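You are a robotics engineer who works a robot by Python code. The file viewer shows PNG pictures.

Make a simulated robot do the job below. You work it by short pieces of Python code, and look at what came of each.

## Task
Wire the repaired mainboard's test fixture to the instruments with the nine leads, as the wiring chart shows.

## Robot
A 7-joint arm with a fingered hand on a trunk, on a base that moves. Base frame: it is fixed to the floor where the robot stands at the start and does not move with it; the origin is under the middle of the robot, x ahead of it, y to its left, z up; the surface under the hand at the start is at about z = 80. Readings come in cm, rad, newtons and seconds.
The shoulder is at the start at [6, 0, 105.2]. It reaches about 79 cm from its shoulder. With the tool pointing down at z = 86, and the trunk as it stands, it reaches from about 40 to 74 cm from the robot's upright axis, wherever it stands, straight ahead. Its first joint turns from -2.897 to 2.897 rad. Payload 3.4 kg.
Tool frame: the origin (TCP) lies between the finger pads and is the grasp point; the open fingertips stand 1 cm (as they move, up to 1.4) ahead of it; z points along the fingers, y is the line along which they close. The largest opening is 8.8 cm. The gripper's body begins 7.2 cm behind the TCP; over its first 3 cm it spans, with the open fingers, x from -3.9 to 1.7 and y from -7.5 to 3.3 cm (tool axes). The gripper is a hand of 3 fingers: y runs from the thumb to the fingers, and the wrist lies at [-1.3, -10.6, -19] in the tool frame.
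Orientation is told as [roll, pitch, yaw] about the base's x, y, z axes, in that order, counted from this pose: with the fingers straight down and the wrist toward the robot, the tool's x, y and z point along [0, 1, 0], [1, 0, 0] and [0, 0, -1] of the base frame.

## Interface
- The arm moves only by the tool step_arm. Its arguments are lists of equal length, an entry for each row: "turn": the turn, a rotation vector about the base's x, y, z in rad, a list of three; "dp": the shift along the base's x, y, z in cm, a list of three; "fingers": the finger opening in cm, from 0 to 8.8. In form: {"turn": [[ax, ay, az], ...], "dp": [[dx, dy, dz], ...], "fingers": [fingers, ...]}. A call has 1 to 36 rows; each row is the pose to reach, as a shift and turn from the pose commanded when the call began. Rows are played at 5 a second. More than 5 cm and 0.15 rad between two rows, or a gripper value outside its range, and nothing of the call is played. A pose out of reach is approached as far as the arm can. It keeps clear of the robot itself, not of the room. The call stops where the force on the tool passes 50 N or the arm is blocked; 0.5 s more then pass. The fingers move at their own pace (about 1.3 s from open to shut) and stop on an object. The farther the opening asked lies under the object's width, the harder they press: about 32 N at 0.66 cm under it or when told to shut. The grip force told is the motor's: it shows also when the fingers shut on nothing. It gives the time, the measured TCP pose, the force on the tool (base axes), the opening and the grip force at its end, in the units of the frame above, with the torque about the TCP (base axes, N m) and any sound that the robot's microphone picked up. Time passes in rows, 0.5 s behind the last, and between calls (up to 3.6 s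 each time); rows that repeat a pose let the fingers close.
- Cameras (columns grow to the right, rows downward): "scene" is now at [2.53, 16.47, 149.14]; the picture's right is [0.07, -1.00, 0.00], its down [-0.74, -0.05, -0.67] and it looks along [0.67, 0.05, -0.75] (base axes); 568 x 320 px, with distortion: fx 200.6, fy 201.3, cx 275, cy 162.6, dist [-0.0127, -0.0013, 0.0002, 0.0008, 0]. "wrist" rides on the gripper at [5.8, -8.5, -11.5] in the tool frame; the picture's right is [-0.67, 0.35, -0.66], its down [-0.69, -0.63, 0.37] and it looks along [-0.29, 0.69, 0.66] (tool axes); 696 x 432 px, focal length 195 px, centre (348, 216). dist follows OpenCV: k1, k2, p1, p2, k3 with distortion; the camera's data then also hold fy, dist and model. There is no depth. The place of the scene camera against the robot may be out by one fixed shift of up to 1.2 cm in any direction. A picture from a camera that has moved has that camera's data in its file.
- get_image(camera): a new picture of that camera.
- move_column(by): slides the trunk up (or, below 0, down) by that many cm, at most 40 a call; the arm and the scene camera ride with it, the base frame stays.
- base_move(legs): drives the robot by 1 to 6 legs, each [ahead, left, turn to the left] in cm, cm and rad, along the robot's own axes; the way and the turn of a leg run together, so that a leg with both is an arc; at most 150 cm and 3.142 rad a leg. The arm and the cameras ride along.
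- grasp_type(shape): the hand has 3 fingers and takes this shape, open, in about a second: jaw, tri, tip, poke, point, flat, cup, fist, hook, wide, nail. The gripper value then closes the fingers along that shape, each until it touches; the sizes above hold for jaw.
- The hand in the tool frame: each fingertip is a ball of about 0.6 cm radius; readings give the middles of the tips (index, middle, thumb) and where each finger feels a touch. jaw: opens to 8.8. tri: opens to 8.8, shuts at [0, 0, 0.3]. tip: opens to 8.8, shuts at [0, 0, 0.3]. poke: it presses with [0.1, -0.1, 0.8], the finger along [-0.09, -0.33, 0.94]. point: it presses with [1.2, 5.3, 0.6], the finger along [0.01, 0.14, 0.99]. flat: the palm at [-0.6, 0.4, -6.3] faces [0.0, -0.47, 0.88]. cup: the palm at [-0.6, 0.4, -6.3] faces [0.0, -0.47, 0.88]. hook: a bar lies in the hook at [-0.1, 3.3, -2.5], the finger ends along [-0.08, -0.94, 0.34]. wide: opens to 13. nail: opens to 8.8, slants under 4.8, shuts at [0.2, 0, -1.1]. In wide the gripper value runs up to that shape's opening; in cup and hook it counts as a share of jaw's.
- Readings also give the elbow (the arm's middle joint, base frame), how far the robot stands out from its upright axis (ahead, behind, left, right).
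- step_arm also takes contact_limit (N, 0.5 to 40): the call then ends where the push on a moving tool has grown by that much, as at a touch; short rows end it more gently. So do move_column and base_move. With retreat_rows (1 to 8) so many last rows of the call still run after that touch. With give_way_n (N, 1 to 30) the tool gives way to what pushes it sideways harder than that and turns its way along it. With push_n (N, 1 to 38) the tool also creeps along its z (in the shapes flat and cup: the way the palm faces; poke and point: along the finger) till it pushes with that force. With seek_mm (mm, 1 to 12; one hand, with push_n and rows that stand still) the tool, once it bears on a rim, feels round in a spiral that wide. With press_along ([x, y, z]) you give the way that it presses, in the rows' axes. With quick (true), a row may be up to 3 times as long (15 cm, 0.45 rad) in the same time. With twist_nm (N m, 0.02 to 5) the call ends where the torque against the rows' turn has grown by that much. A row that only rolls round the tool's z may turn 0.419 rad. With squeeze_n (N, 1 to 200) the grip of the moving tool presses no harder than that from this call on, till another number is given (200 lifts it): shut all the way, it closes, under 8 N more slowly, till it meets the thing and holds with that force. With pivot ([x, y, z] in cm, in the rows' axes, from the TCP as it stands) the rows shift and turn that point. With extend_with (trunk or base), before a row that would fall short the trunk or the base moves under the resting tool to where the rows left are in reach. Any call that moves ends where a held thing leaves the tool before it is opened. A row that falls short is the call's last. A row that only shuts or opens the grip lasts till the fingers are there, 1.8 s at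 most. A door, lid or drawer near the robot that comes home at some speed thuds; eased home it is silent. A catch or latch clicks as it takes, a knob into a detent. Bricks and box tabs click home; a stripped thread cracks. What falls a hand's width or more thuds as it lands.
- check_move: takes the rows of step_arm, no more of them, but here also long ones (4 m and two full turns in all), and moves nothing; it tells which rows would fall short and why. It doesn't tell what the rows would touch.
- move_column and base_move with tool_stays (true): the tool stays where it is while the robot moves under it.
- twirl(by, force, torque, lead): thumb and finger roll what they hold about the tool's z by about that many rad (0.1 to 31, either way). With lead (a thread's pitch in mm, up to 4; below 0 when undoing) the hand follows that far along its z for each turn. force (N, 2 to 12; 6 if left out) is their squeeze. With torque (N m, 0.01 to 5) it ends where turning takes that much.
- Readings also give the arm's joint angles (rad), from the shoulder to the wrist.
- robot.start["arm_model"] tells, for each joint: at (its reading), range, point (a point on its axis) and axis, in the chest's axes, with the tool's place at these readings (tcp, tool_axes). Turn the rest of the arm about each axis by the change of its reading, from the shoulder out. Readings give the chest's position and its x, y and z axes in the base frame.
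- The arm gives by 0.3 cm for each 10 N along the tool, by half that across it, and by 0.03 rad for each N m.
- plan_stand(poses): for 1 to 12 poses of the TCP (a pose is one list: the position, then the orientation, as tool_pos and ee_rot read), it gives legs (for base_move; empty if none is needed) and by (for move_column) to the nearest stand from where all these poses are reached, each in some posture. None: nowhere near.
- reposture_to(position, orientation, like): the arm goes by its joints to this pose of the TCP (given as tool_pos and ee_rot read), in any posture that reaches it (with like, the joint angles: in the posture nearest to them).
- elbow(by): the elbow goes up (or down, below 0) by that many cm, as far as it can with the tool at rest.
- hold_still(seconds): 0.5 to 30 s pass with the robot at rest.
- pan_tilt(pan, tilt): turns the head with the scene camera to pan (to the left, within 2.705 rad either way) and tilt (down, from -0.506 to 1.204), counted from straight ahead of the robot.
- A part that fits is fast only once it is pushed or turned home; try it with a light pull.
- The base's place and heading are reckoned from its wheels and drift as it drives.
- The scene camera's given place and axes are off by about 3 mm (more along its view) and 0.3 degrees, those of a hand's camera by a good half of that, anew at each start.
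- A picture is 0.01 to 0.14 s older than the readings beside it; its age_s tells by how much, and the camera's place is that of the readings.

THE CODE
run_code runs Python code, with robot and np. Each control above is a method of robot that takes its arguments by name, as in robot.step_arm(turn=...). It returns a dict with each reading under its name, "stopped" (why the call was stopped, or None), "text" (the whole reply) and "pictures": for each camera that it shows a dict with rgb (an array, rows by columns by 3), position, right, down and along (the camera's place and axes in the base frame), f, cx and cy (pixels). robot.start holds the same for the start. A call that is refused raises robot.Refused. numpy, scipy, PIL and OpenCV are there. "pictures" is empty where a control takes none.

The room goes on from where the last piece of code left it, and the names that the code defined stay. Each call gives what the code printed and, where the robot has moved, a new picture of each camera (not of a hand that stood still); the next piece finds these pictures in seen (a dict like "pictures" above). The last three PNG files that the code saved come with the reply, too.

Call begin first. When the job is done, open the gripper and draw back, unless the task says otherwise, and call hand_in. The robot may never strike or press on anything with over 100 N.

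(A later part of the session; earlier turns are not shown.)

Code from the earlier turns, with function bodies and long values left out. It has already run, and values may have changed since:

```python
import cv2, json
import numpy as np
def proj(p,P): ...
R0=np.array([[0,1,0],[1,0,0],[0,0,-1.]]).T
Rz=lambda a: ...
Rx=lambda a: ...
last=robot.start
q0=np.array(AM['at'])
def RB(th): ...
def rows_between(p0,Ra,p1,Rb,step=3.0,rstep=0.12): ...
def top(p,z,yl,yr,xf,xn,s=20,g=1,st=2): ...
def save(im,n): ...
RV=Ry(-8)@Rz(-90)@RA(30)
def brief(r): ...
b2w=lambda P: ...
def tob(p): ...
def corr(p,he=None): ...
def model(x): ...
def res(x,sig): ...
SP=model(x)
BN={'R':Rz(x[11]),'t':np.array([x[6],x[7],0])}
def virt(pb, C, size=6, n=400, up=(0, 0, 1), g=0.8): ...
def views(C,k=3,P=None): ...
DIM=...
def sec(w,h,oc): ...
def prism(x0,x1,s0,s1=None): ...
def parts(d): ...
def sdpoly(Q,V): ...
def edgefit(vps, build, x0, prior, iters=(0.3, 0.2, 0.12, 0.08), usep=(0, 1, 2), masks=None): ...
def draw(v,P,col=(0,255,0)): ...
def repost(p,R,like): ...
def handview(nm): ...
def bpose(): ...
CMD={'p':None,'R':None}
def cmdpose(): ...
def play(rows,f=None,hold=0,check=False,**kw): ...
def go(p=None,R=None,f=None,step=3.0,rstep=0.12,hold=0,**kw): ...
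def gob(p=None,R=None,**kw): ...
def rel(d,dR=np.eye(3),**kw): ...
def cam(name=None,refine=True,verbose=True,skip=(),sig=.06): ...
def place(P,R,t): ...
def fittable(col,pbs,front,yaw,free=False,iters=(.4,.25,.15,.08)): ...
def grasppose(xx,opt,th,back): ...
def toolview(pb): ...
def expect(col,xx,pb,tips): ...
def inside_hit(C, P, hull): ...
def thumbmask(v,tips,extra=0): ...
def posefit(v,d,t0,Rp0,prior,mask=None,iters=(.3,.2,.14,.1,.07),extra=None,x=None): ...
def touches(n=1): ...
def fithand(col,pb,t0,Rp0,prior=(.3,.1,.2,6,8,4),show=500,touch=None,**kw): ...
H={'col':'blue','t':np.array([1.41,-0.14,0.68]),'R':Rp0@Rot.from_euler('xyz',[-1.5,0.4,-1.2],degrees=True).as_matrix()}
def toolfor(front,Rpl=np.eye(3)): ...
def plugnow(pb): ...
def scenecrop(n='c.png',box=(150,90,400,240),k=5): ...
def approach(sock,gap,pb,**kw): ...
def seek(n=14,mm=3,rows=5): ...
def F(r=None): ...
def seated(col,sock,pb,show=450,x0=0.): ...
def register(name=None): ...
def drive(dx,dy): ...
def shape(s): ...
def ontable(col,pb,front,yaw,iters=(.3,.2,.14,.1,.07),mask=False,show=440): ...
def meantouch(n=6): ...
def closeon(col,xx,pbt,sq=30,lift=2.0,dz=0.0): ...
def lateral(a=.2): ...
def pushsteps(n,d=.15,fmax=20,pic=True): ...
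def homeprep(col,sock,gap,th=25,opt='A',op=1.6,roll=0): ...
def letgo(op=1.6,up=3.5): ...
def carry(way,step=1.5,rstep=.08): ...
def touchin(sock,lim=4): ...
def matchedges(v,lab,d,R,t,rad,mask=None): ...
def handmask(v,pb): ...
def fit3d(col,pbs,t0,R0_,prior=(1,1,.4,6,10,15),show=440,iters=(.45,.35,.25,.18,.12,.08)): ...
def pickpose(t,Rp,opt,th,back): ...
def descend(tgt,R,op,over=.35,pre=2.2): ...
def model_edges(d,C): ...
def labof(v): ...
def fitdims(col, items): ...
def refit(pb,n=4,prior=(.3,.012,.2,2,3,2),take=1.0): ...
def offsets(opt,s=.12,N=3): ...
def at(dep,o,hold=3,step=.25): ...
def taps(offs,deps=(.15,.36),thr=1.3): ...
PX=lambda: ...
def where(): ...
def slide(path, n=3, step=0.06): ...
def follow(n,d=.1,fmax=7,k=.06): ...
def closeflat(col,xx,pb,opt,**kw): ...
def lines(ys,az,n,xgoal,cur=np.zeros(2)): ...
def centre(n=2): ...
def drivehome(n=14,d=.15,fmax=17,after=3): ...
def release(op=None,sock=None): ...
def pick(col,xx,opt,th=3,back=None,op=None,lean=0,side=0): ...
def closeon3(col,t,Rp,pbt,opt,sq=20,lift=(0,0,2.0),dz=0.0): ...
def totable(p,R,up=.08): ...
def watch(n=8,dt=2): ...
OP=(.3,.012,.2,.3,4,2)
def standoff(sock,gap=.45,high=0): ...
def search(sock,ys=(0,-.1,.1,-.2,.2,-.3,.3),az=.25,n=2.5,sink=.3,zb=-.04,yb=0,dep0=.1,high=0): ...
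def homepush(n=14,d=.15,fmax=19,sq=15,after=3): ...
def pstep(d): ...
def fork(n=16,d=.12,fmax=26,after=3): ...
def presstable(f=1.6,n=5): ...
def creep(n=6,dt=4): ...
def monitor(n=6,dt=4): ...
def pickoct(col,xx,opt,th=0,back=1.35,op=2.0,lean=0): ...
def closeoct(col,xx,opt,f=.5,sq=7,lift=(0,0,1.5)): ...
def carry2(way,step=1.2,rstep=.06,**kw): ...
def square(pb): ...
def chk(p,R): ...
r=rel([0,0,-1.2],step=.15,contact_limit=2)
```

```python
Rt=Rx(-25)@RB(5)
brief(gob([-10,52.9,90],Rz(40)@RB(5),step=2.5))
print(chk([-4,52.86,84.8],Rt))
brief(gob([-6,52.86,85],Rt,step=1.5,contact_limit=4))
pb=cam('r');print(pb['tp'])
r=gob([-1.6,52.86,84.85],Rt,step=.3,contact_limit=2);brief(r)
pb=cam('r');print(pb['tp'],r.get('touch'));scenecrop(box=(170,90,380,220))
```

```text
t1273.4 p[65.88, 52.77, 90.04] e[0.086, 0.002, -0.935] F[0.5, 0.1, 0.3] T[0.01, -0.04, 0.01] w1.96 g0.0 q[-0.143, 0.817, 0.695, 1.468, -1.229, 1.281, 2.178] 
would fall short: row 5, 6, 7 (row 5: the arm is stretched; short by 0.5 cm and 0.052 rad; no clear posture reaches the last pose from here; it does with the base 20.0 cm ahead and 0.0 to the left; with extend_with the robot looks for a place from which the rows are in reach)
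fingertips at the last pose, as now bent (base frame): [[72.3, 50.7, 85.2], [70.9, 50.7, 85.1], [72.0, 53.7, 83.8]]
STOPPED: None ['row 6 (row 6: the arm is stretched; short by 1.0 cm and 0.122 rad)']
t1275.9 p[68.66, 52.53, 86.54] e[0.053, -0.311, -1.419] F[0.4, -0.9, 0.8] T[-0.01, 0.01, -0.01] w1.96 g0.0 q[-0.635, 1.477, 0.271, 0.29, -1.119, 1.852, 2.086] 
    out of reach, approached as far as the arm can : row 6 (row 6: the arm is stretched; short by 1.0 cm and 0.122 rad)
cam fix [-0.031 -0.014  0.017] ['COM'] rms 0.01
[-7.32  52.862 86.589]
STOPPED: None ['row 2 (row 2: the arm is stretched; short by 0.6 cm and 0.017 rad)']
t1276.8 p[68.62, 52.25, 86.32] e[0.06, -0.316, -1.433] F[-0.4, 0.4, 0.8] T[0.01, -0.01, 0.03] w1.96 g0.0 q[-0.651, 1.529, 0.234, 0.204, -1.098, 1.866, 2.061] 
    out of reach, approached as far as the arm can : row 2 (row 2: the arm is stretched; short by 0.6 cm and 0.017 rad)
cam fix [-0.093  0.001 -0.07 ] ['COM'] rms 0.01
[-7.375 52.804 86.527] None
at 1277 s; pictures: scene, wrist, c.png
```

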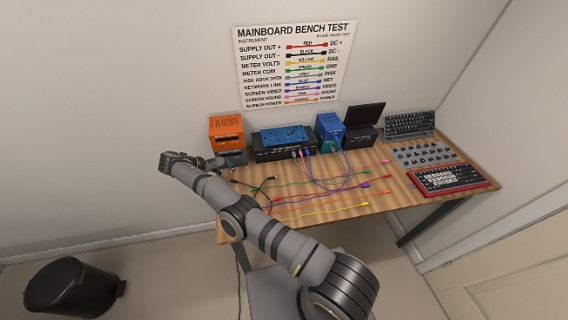

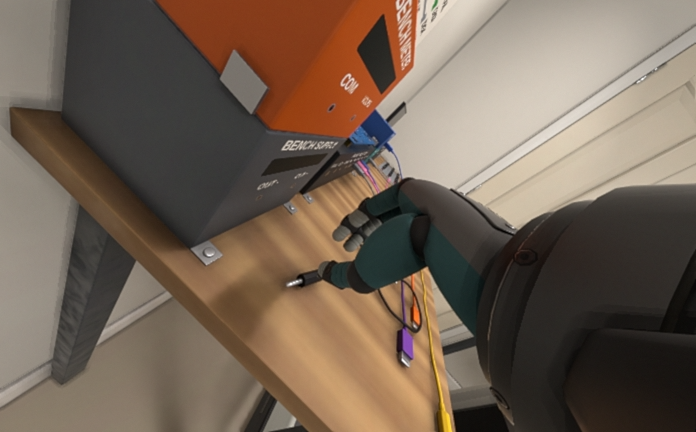

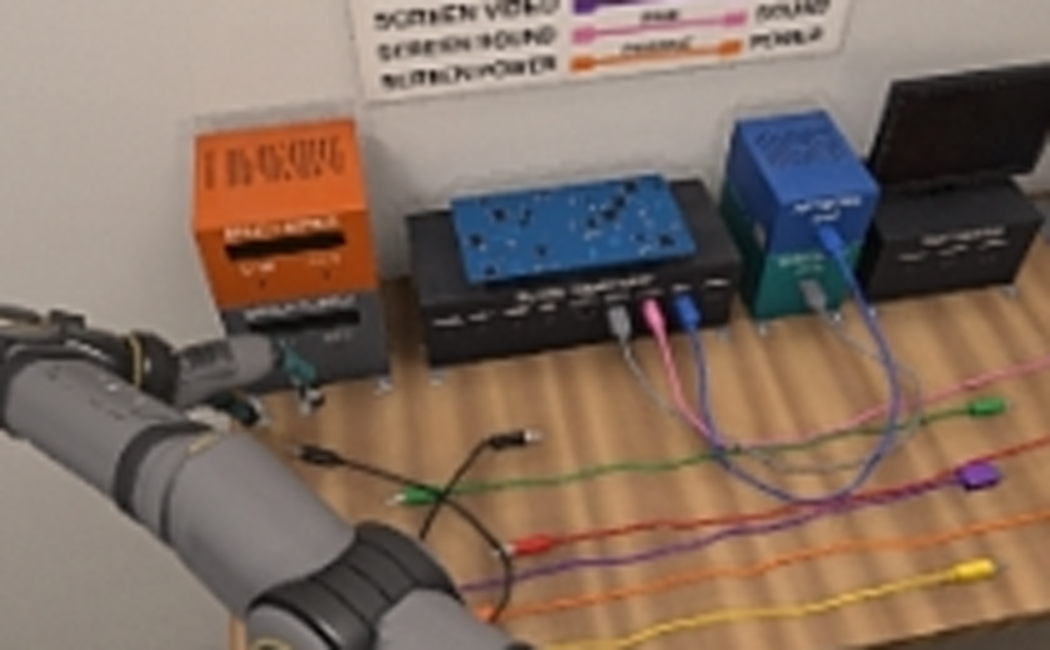

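```python
brief(gob([-11,50,89],Rz(60)@RB(3),step=1.5))
go(hold=3);pb=cam('r')
save(top(pb,80.6,60,28,2,-30,24),'b.png')
xx,im=ontable('black',pb,[-7.5,52.5],65,iters=(.6,.4,.3,.2,.14,.1,.07));save(im,'a.png')
```

```text
t1279.1 p[64.45, 50.1, 89.19] e[0.051, -0.001, -0.582] F[-0.3, -0.5, 0.1] T[-0.04, -0.04, -0.01] w1.96 g0.0 q[-0.182, 0.567, 0.457, 1.765, -1.166, 0.874, 1.927] 
cam fix [ 0.003 -0.082  0.028] ['COM', 'VOLTS'] rms 0.04
black on table [-7.45 51.99 80.03 62.06] err 0.082
at 1280 s; pictures: scene, wrist, b.png, a.png
```

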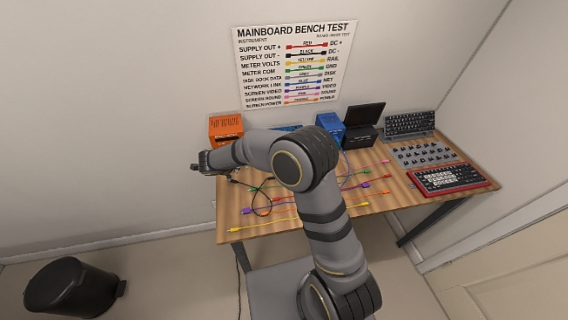

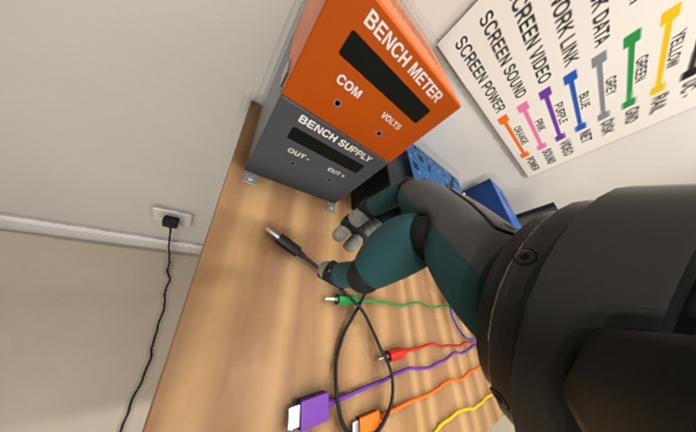

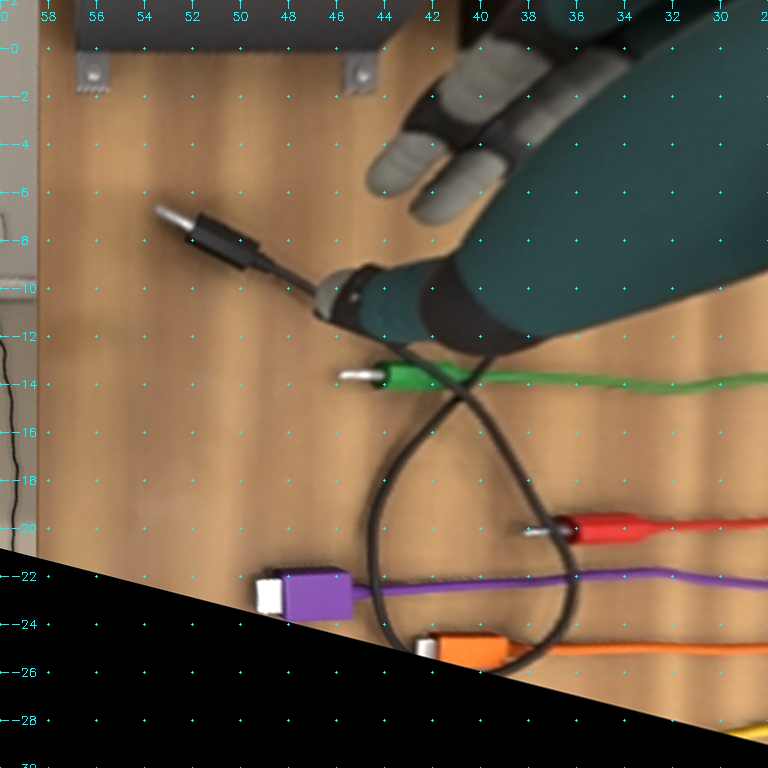

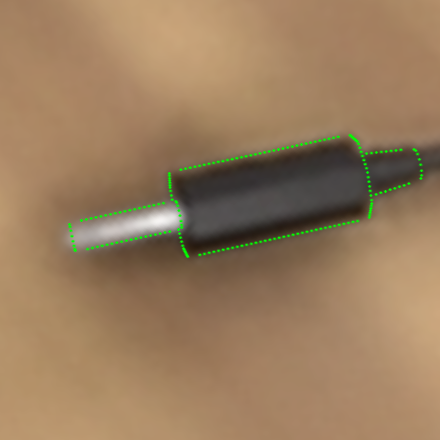

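```python
x3,im=pickoct('black',xx,'B',th=5,back=1.45);save(im,'b.png')
im=closeoct('black',x3,'B');H['roll']=0
if last.get('touch') and abs(H['t'][2]-.3)<.3:
    ok=carry2([(-9,50,88,55,5),(-9,42,91,30,5),(-10,32,90,5,3),(-10.5,29.4,87,0,0)],contact_limit=4)
    im2=refit(None,3,prior=OP);save(np.hstack([im,im2]),'a.png')
    pb=cam('r');print(plugnow(pb));scenecrop(box=(170,90,380,220))
```

```text
t1281.2 p[67.35, 50.57, 86.05] e[0.081, 0.0, -0.547] F[0.3, -0.2, -0.6] T[-0.01, -0.01, 0.03] w1.96 g0.0 q[-0.197, 0.693, 0.408, 1.672, -1.244, 0.796, 1.948] 
cam fix [ 0.07  -0.045 -0.053] ['OUT-', 'OUT+', 'COM', 'VOLTS'] rms 0.16
STOPPED: stopped in row 12: the force on the tool changed by as much as was asked; the commanded pose now lies on the row's line, as far along as the tool got []
t1287.1 p[67.7, 50.25, 81.06] e[0.081, -0.002, -0.548] F[-0.3, 1.1, 0.3] T[-0.03, 0.01, 0.01] w1.99 g0.1 q[-0.25, 0.81, 0.335, 1.646, -1.346, 0.737, 2.07] STOP: stopped in row 12: the force on the tool changed by as much as was asked; the commanded pose now lies on the row's line, as far along as the tool got
    touch : [None, [-1.32, 1.43, 1.01], None]
    stopped in row 12 : the force on the tool changed by as much as was asked; the commanded pose now lies on the row's line, as far along as the tool got
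cam fix [-0.058 -0.04   0.039] ['OUT-', 'OUT+', 'COM', 'VOLTS'] rms 0.16
tool [-8.027 50.579 81.063] aim [-8.141 50.689 81.129]
black on table [-7.47 51.96 80.03 62.88] err 0.107
pressed [1.1 1.7 4.7] 1.44 [None, [-1.26, 1.23, 1.0], None] tp [-8.   50.65 81.07] tips [[-6.52, 50.47, 80.73], [-7.27, 49.15, 80.65], [-9.31, 51.38, 80.74]]
black on table [-7.29 51.84 80.03 60.67] err 0.074
plug in tool [1.35 0.07 0.55]
t1293.0 p[67.75, 50.27, 81.05] e[0.08, -0.003, -0.549] F[1.3, -0.4, 4.1] T[-0.04, -0.05, 0.02] w1.13 g7.5 q[-0.251, 0.813, 0.333, 1.642, -1.349, 0.737, 2.072] 
    mean force : [1.45, -0.09, 4.16]
    touch : [[0.45, 0.6, 0.46], [-1.17, 0.87, 0.55], [0.05, -0.75, 0.32]]
tp [-7.95 50.56 80.99] tips [[-6.82, 50.57, 80.75], [-7.45, 49.15, 80.65], [-8.92, 51.1, 80.84]]
t1294.3 p[67.65, 50.34, 82.34] e[0.081, -0.002, -0.549] F[0.8, -0.2, -0.9] T[0.03, 0.02, 0.01] w1.12 g6.3 q[-0.241, 0.777, 0.349, 1.655, -1.314, 0.749, 2.035] 
    touch : [[0.56, 0.6, 0.45], [-1.04, 0.6, 0.32], [0.0, -0.68, 0.26]]
expected [ 1.41 -0.02  0.48]
touch [[0.5, 0.62, 0.4], [-0.87, 0.72, 0.33], [0.03, -0.57, 0.27]] w 1.12
in hand: shift [-0.08 -0.   -0.17] roll,pitch,yaw [0.  0.9 1.4] front [1.32 0.04 0.64] err 0.043
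at 1296 s; pictures: scene, wrist, b.png
```

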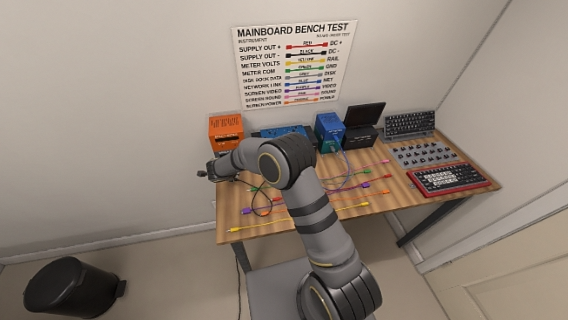

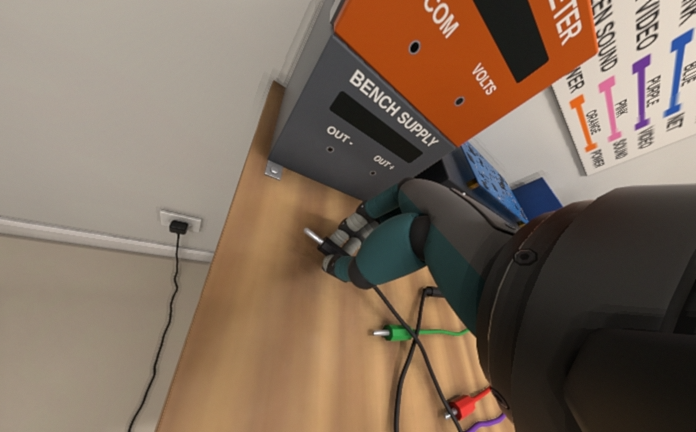

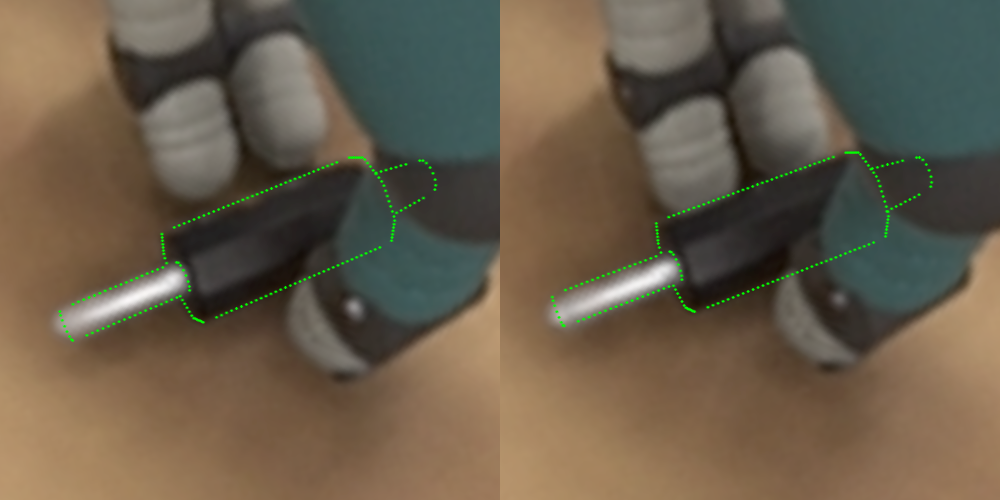

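```python
monitor(4,6)
```

```text
1301.8 1.13 6.9 [[0.48, 0.69, 0.38], [-0.9, 0.71, 0.25], [-0.08, -0.69, 0.3]] in hand: shift [ 0.02 -0.    0.04] roll,pitch,yaw [ 0.  -1.6 -0. ] front [1.34 0.05 0.61] err 0.053
1307.8 1.13 7.6 [[0.5, 0.72, 0.33], [-0.93, 0.66, 0.27], [-0.01, -0.66, 0.32]] in hand: shift [-0.01 -0.   -0.  ] roll,pitch,yaw [ 0.  -0.2  0.1] front [1.34 0.05 0.61] err 0.054
1313.8 1.12 6.8 [[0.47, 0.71, 0.42], [-1.02, 0.7, 0.27], [0.01, -0.57, 0.34]] in hand: shift [-0.03 -0.   -0.01] roll,pitch,yaw [0.  0.2 0.1] front [1.3  0.05 0.62] err 0.042
1319.8 1.12 7.2 [[0.46, 0.67, 0.45], [-1.02, 0.77, 0.33], [0.0, -0.54, 0.3]] in hand: shift [-0. -0. -0.] roll,pitch,yaw [0.  0.  0.1] front [1.3  0.05 0.62] err 0.045
at 1320 s; pictures: scene, wrist, a.png
```

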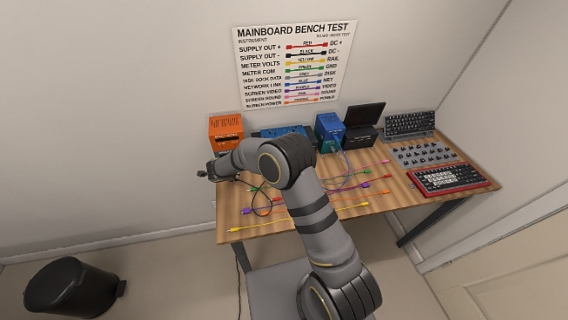

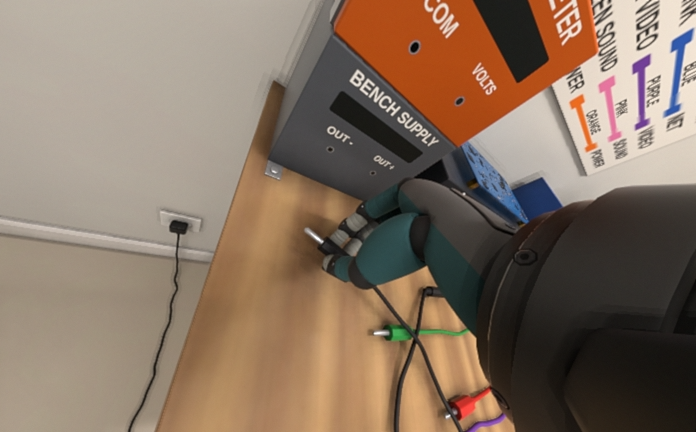

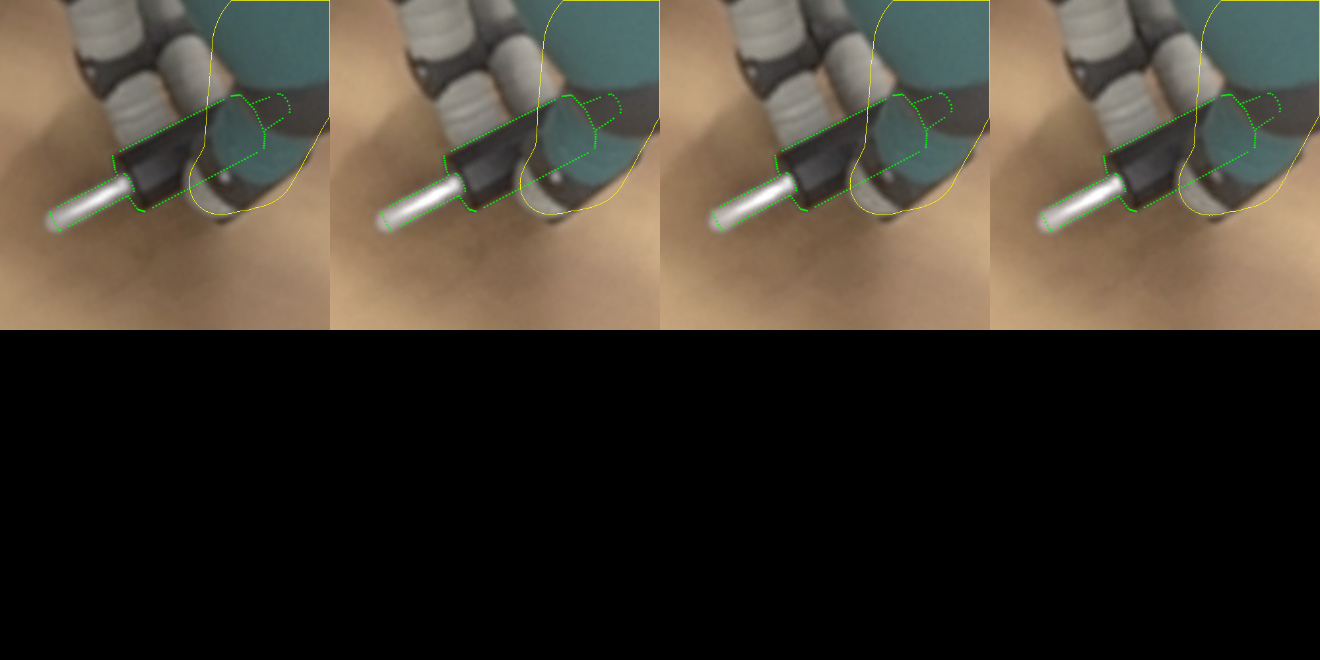

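```python
ok=carry2([(-9,50,86,55,3),(-9.5,42,88,30,3),(-10,33,87,5,2),(-9,29.4,85.5,0,0)],contact_limit=4)
im2=refit(None,3,prior=OP);save(im2,'a.png')
pb=cam('r');print(plugnow(pb));scenecrop(box=(170,90,380,220))
```

```text
(-9, 50, 86, 55, 3) F [-0.8 -0.   0.3] w 1.12 6.9 q [-0.223, 0.621, 0.365, 1.768, -1.223, 0.805, 2.101]
(-9.5, 42, 88, 30, 3) F [ 0.7 -0.2  0.4] w 1.12 7.4 q [-0.183, 0.55, 0.304, 1.789, -1.04, 0.99, 2.255]
(-10, 33, 87, 5, 2) F [ 0.3 -0.4 -0.4] w 1.12 7.0 q [-0.077, 0.597, 0.244, 1.731, -0.904, 1.129, 2.391]
(-9, 29.4, 85.5, 0, 0) F [-0.3 -0.4 -0.2] w 0.97 7.1 q [-0.03, 0.675, 0.204, 1.648, -0.874, 1.145, 2.353]
touch [[0.49, 0.61, 0.4], [-0.9, 0.69, 0.44], [-0.05, -0.68, 0.3]] w 1.03
in hand: shift [ 0.03 -0.    0.08] roll,pitch,yaw [ 0.  -0.8 -0.5] front [ 1.34 -0.06  0.54] err 0.075
cam fix [-0.004 -0.211 -0.072] ['RAIL', 'DC+'] rms 0.11
(array([-9.076, 29.449, 85.478]), array([-0.023, -0.941, -0.4  ]))
at 1334 s; pictures: scene, wrist, a.png, c.png
```

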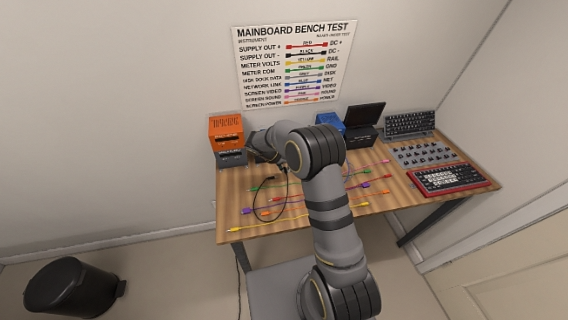

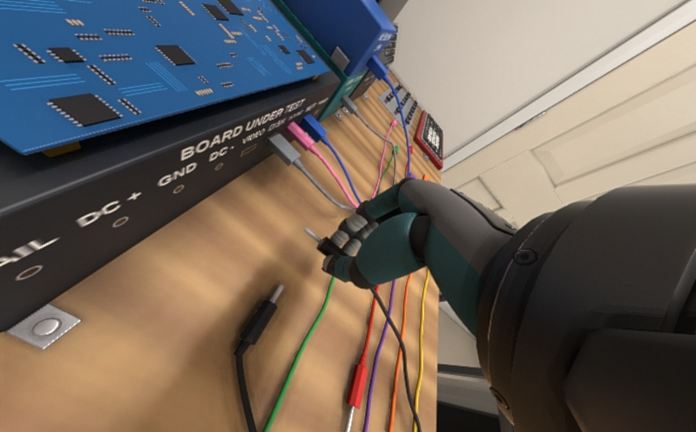

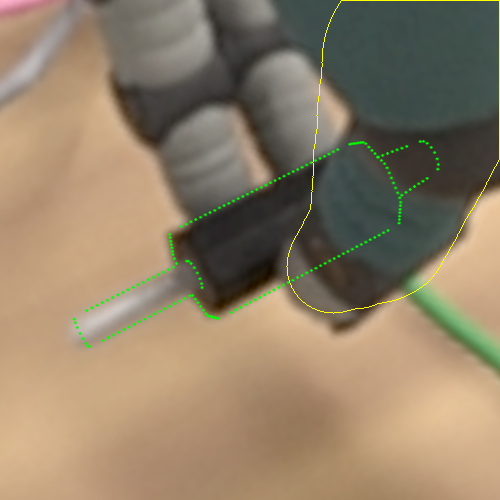

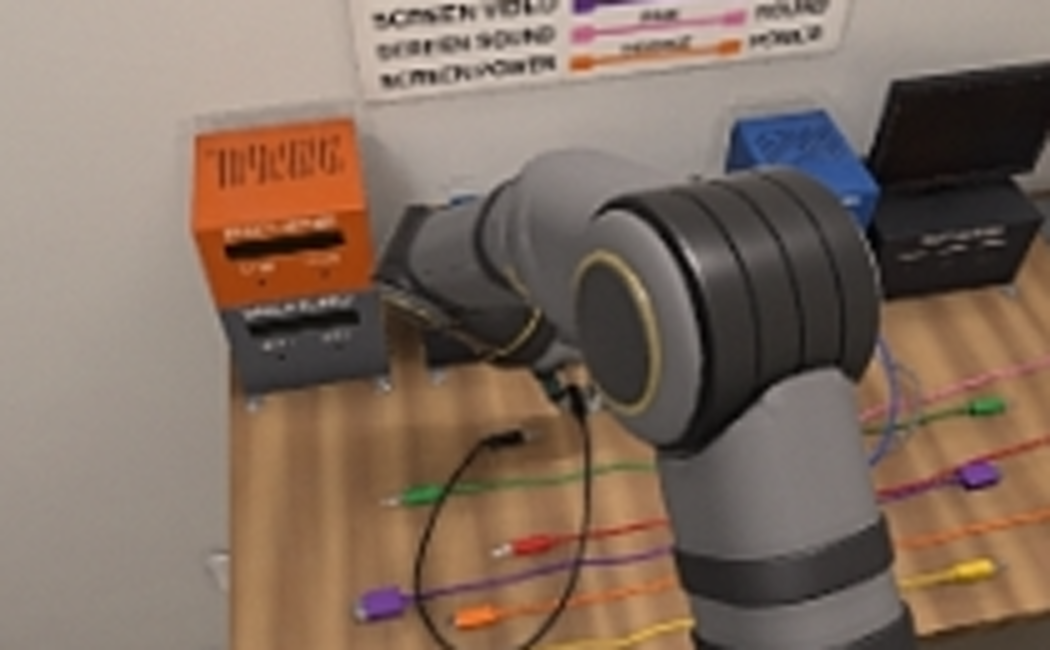

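```python
ok=standoff('DC-');pb=cam('n1')
im=refit(None,2,prior=OP)
def sockview(pb,sock,size=5,n=500,g=.6):
    im,v=virt(pb,SP[sock]+[-1,0,0],size,n,g=g);f,_=plugnow(pb);tip=f+pb['tR']@H['R']@[DIM[H['col']]['nl'],0,0]
    for P,c in((SP[sock],(255,0,0)),(tip,(0,255,0)),(np.r_[tip[0],SP[sock][1:]],(0,0,255))):
        u=proj(v,np.array([P]))[0];cv2.circle(im,tuple(u.round().astype(int).tolist()),3,c,-1)
    print('tip',tip.round(2),'sock',SP[sock]);return im
save(np.hstack([im,sockview(pb,'DC-')]),'a.png');scenecrop(box=(190,100,330,190),k=7)
```

```text
cam fix [ 0.137 -0.174  0.02 ] ['RAIL', 'DC+'] rms 0.17
move [ 6.97 -0.12 -0.95]
standoff (array([-2.135, 29.673, 84.453]), array([ 0.2  ,  0.058, -0.006])) F [ 0.1  0.5 -0.4] [[0.53, 0.62, 0.4], [-0.98, 0.62, 0.39], [0.06, -0.76, 0.27]]
touch [[0.48, 0.64, 0.37], [-1.02, 0.54, 0.45], [-0.01, -0.7, 0.32]] w 0.87
in hand: shift [-0.01 -0.   -0.02] roll,pitch,yaw [ 0.  -0.3  0.2] front [ 1.33 -0.09  0.56] err 0.092
tip [-0.54 29.7  84.44] sock [ 0.    29.4   84.551]
at 1340 s; pictures: scene, wrist, a.png, c.png
```

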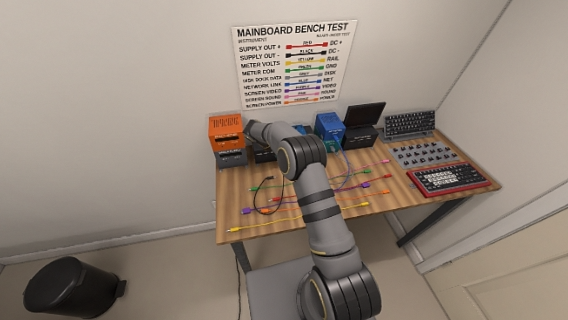

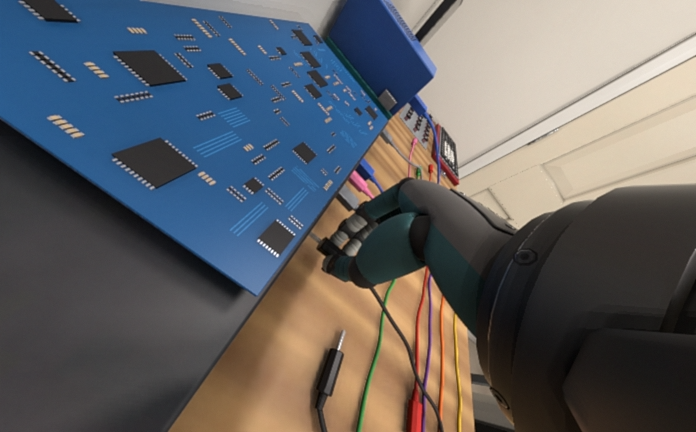

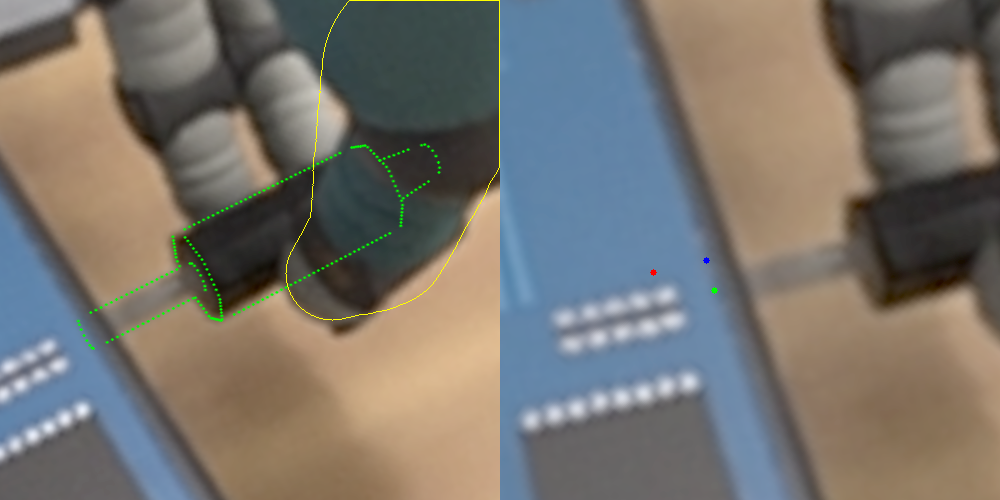

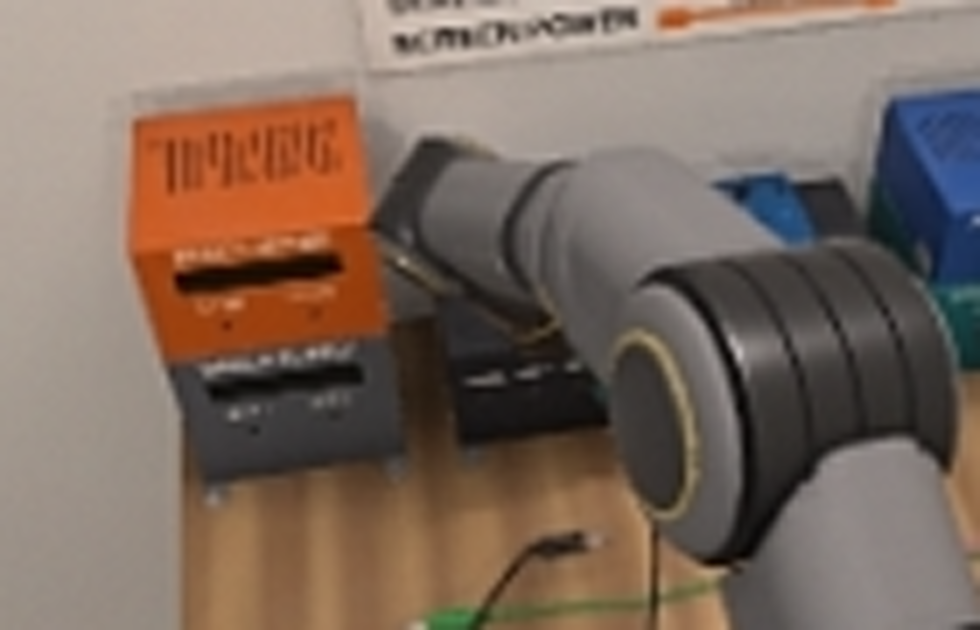

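```python
f=at(.1,np.array([-.08,.05]),hold=3);x0=where();print('first',x0.round(2),f,last['gripper_width'])
ok=lines((0,-.1,.1,-.2,.2,-.3,.3),.25,2.5,-1.6+.3);print(ok)
im=refit(None,2,prior=OP);save(im,'a.png')
```

```text
first [-1.53 29.55 84.61] [ 0.05 -0.15 -0.1 ] 0.87
0 [-1.26 29.51 84.59] [-0.5  0.3 -1. ] 0.92 [[0.55, 0.6, 0.42], [-0.95, 0.57, 0.35], [-0.02, -0.73, 0.25]] 
True
touch [[0.5, 0.58, 0.37], [-0.96, 0.64, 0.44], [-0.03, -0.71, 0.29]] w 0.92
in hand: shift [-0.   -0.   -0.06] roll,pitch,yaw [0.  1.2 0.8] front [ 1.33 -0.09  0.62] err 0.127
at 1347 s; pictures: scene, wrist, a.png
```

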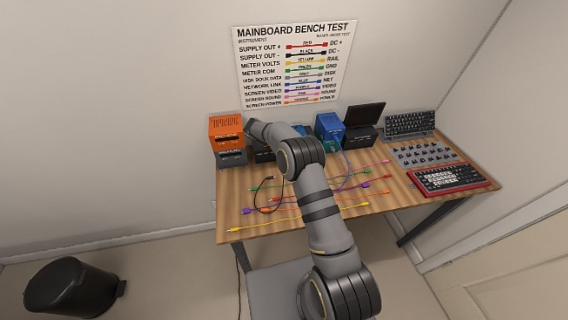

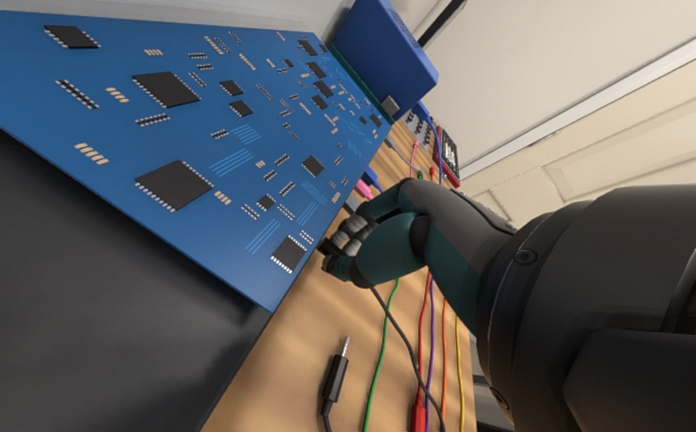

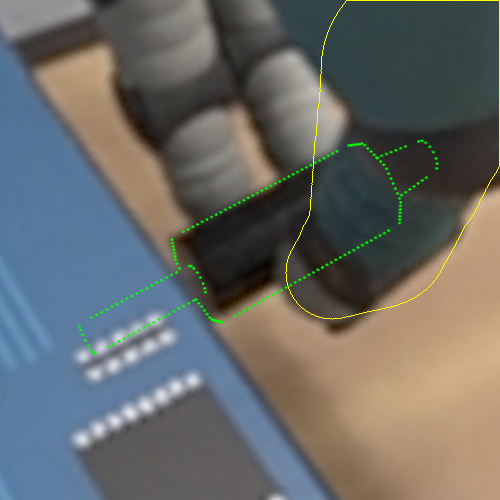

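```python
drivehome(n=8,d=.15,fmax=4.5)
im=refit(None,2,prior=OP);save(im,'a.png');print(where())
```

```text
0 [-1.25 29.65 84.6 ] [-2.9 -0.7  0.1] [0.0, 0.01, -0.01] 0.92 [[0.49, 0.61, 0.42], [-0.93, 0.59, 0.41], [-0.08, -0.57, 0.31]] 
1 [-1.08 29.53 84.54] [-3.6 -0.3  0.1] [-0.04, 0.02, -0.03] 0.92 [[0.48, 0.59, 0.43], [-1.02, 0.64, 0.42], [-0.03, -0.6, 0.33]] 
2 [-0.97 29.55 84.58] [-5.7 -0.7  0.1] [0.0, 0.05, 0.03] 0.92 [[0.55, 0.58, 0.38], [-1.01, 0.65, 0.45], [-0.21, -0.62, 0.35]] 
touch [[0.48, 0.63, 0.34], [-0.98, 0.56, 0.41], [-0.08, -0.6, 0.27]] w 0.92
in hand: shift [-0.09 -0.   -0.06] roll,pitch,yaw [ 0.  -2.4  2.3] front [ 1.23 -0.06  0.68] err 0.107
[-1.051 29.52  84.518]
at 1350 s; pictures: scene, wrist, a.png
```

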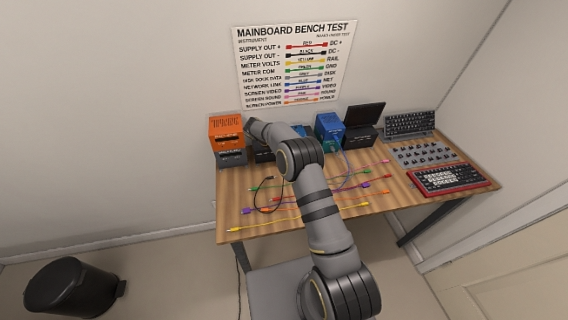

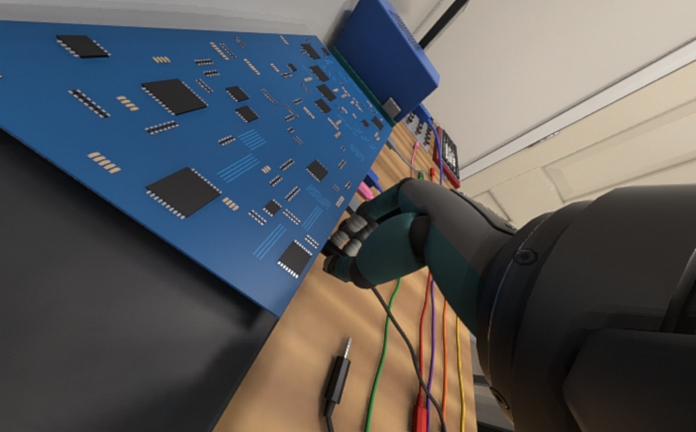

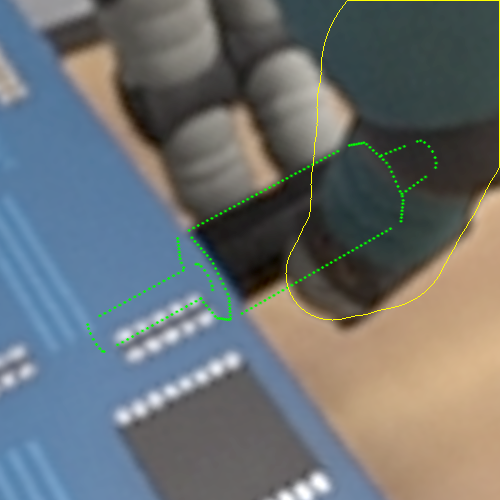

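```python
rel([-.28,0,0],hold=3);print(F(),where())
o=lateral(.2);print(where())
```

```text
[-1.1  0.4 -1.1] [-1.137 29.489 84.535]
Y+,Y-,Z+,Z-,0: [-1.4 -0.9 -0.6] [-1.   1.5 -0.5] [-0.9  0.  -1.9] [-1.5  0.4  0.1] [-2.3  0.4 -0.3]
[-1.124 29.492 84.518]
at 1355 s; pictures: scene, wrist
```

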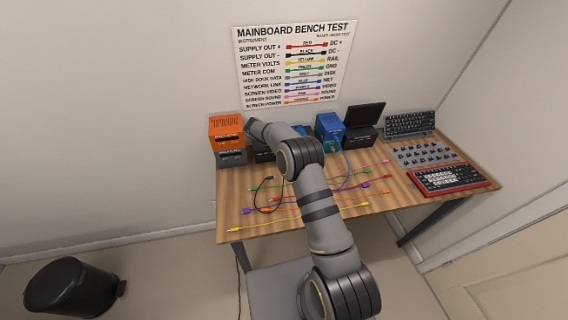

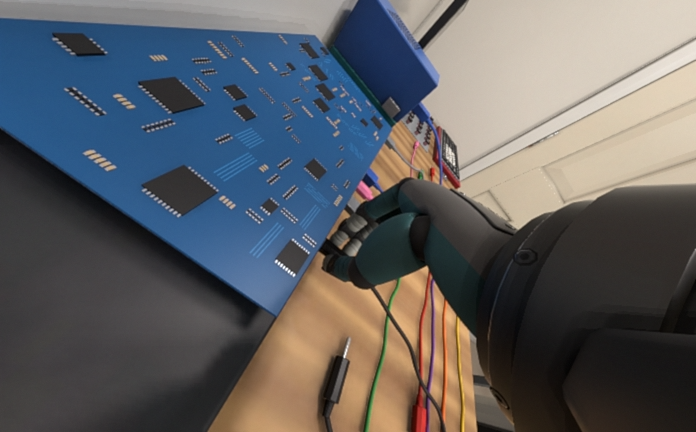

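```python
for k in range(2):
    r=slide([[.1,0],[.1,-.15],[-.1,-.15],[-.1,.1],[.1,.1],[0,-.03]],n=4);print(where().round(2),F(),r['gripper_width'],r.get('touch'),r.get('heard',''),r['stopped'])
im=refit(None,2,prior=OP);save(im,'a.png');print(where())
```

```text
[-1.07 29.5  84.54] [-4.   1.1 -0.9] 1.01 [[0.51, 0.57, 0.38], [-0.96, 0.63, 0.4], [-0.08, -0.59, 0.28]]  None
[-0.94 29.36 84.4 ] [-4.  -0.3  0.3] 0.98 [[0.44, 0.62, 0.36], [-0.88, 0.61, 0.28], [-0.03, -0.72, 0.3]]  None
touch [[0.46, 0.58, 0.45], [-0.91, 0.61, 0.32], [0.02, -0.62, 0.29]] w 0.92
in hand: shift [-0.12 -0.   -0.06] roll,pitch,yaw [ 0.   0.8 -0.2] front [ 1.11 -0.12  0.74] err 0.081
[-1.043 29.402 84.318]
at 1365 s; pictures: scene, wrist, a.png
```

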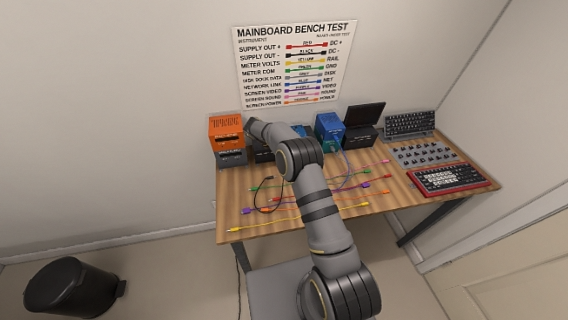

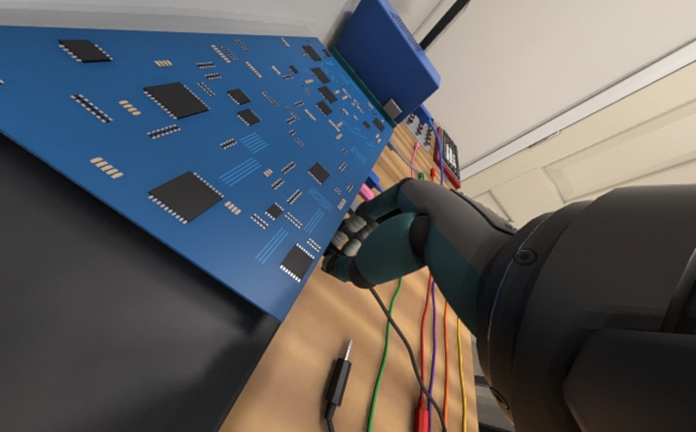

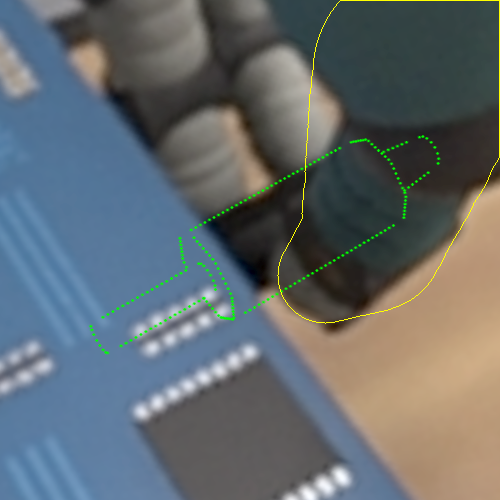

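```python
H['t']=np.array([1.33,-.09,.56])
r=rel([0,0,0],hold=1,squeeze_n=15);print(r['gripper_force'],where())
for i in range(6):
    r=rel([.15,0,0],hold=1);w=where();print(i,w.round(2),F(),r['ft_torque'],r['gripper_width'],r['gripper_force'],r.get('touch'),r.get('heard',''))
    if -F()[0]>10 or w[0]>-.3:break
f=F();rel([max(-.6,f[0]*.05),0,0],step=.2,hold=2,squeeze_n=7);print(F(),where())
```

```text
14.1 [-0.841 29.382 84.505]
0 [-0.76 29.44 84.48] [-3.1 -0.9  0.7] [-0.03, 0.01, -0.01] 0.78 14.1 [[0.67, 0.62, 0.42], [-0.91, 0.64, 0.37], [-0.05, -0.58, 0.34]] 
1 [-0.7  29.36 84.56] [-6.4 -0.9  0.4] [-0.01, 0.02, -0.03] 0.78 14.2 [[0.76, 0.65, 0.4], [-0.98, 0.58, 0.39], [0.0, -0.63, 0.38]] 
2 [-0.51 29.43 84.49] [-7.4 -0.5  1.1] [0.0, 0.03, -0.04] 0.77 13.5 [[0.66, 0.62, 0.49], [-1.02, 0.58, 0.41], [-0.05, -0.67, 0.25]] 
3 [-0.38 29.43 84.6 ] [-7.  -0.2  0. ] [0.0, 0.05, -0.02] 0.8 15.0 [[0.44, 0.68, 0.39], [-0.94, 0.63, 0.32], [0.08, -0.55, 0.31]] 
4 [-0.32 29.48 84.57] [-9.3  0.3  0.9] [-0.01, 0.05, 0.02] 0.77 14.1 [[0.45, 0.52, 0.37], [-1.09, 0.55, 0.33], [-0.09, -0.56, 0.27]] 
5 [-0.19 29.51 84.58] [-9.4 -0.5  1. ] [0.02, 0.09, -0.01] 0.87 15.1 [[0.34, 0.62, 0.38], [-0.99, 0.61, 0.46], [-0.07, -0.54, 0.27]] 
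[-1.   0.6  1.6] [-0.422 29.48  84.697]
at 1371 s; pictures: scene, wrist
```

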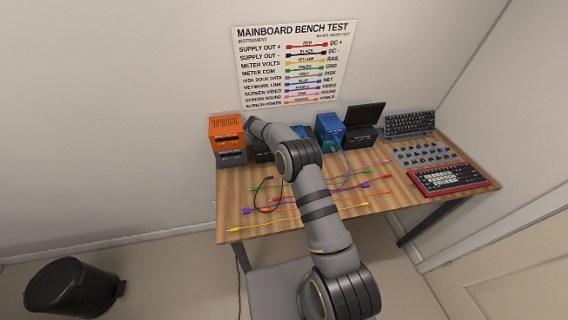

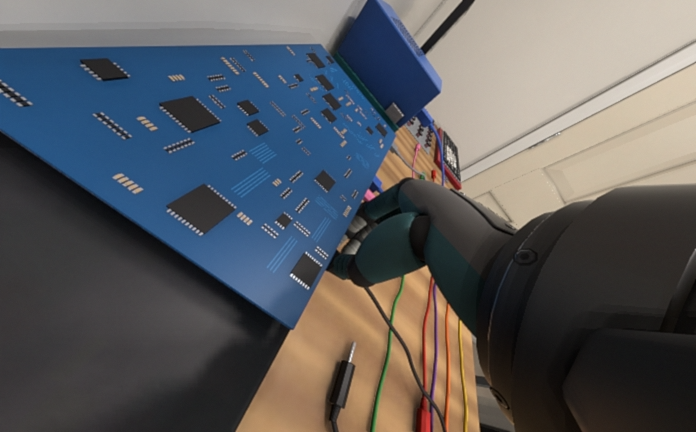

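```python
o=lateral(.2)
if o[1,1]-o[0,1]>2 and o[3,2]-o[2,2]>1.5:
    release(1.9,'DC-')
    brief(gob([-7,22.4,92],RV));pb=cam('v1');im=seated('black','DC-',pb,x0=-.7);save(im,'a.png')
```

```text
Y+,Y-,Z+,Z-,0: [-0.1 -1.3  2.9] [0.2 1.6 2.8] [0.7 0.8 1.2] [1.2 1.2 7.7] [0.2 0.2 6.2]
relaxed [0.5 0.3 5.9]
open [0.2 0.2 0.5] None
t1381.8 p[71.58, 28.78, 88.07] e[0.052, -0.003, -1.628] F[-0.2, 0.8, 0.3] T[0.02, 0.02, -0.03] w1.88 g0.1 q[-0.056, 0.906, 0.164, 1.155, -0.81, 1.307, 2.105] 
t1386.3 p[66.85, 22.19, 92.03] e[-0.522, -0.143, -0.06] F[0.2, -0.3, 0.2] T[-0.01, 0.01, 0.02] w1.88 g0.2 q[0.07, 0.356, 0.054, 2.046, -1.819, 0.457, 1.513] 
cam fix [0.13  0.019 0.053] ['RAIL', 'DC+', 'GND', 'VIDEO'] rms 0.05
black DC- gap 0.61 off [0.01 0.01] turn [ 0.7 -0.3 -0.1] err 0.07
at 1386 s; pictures: scene, wrist, a.png
```

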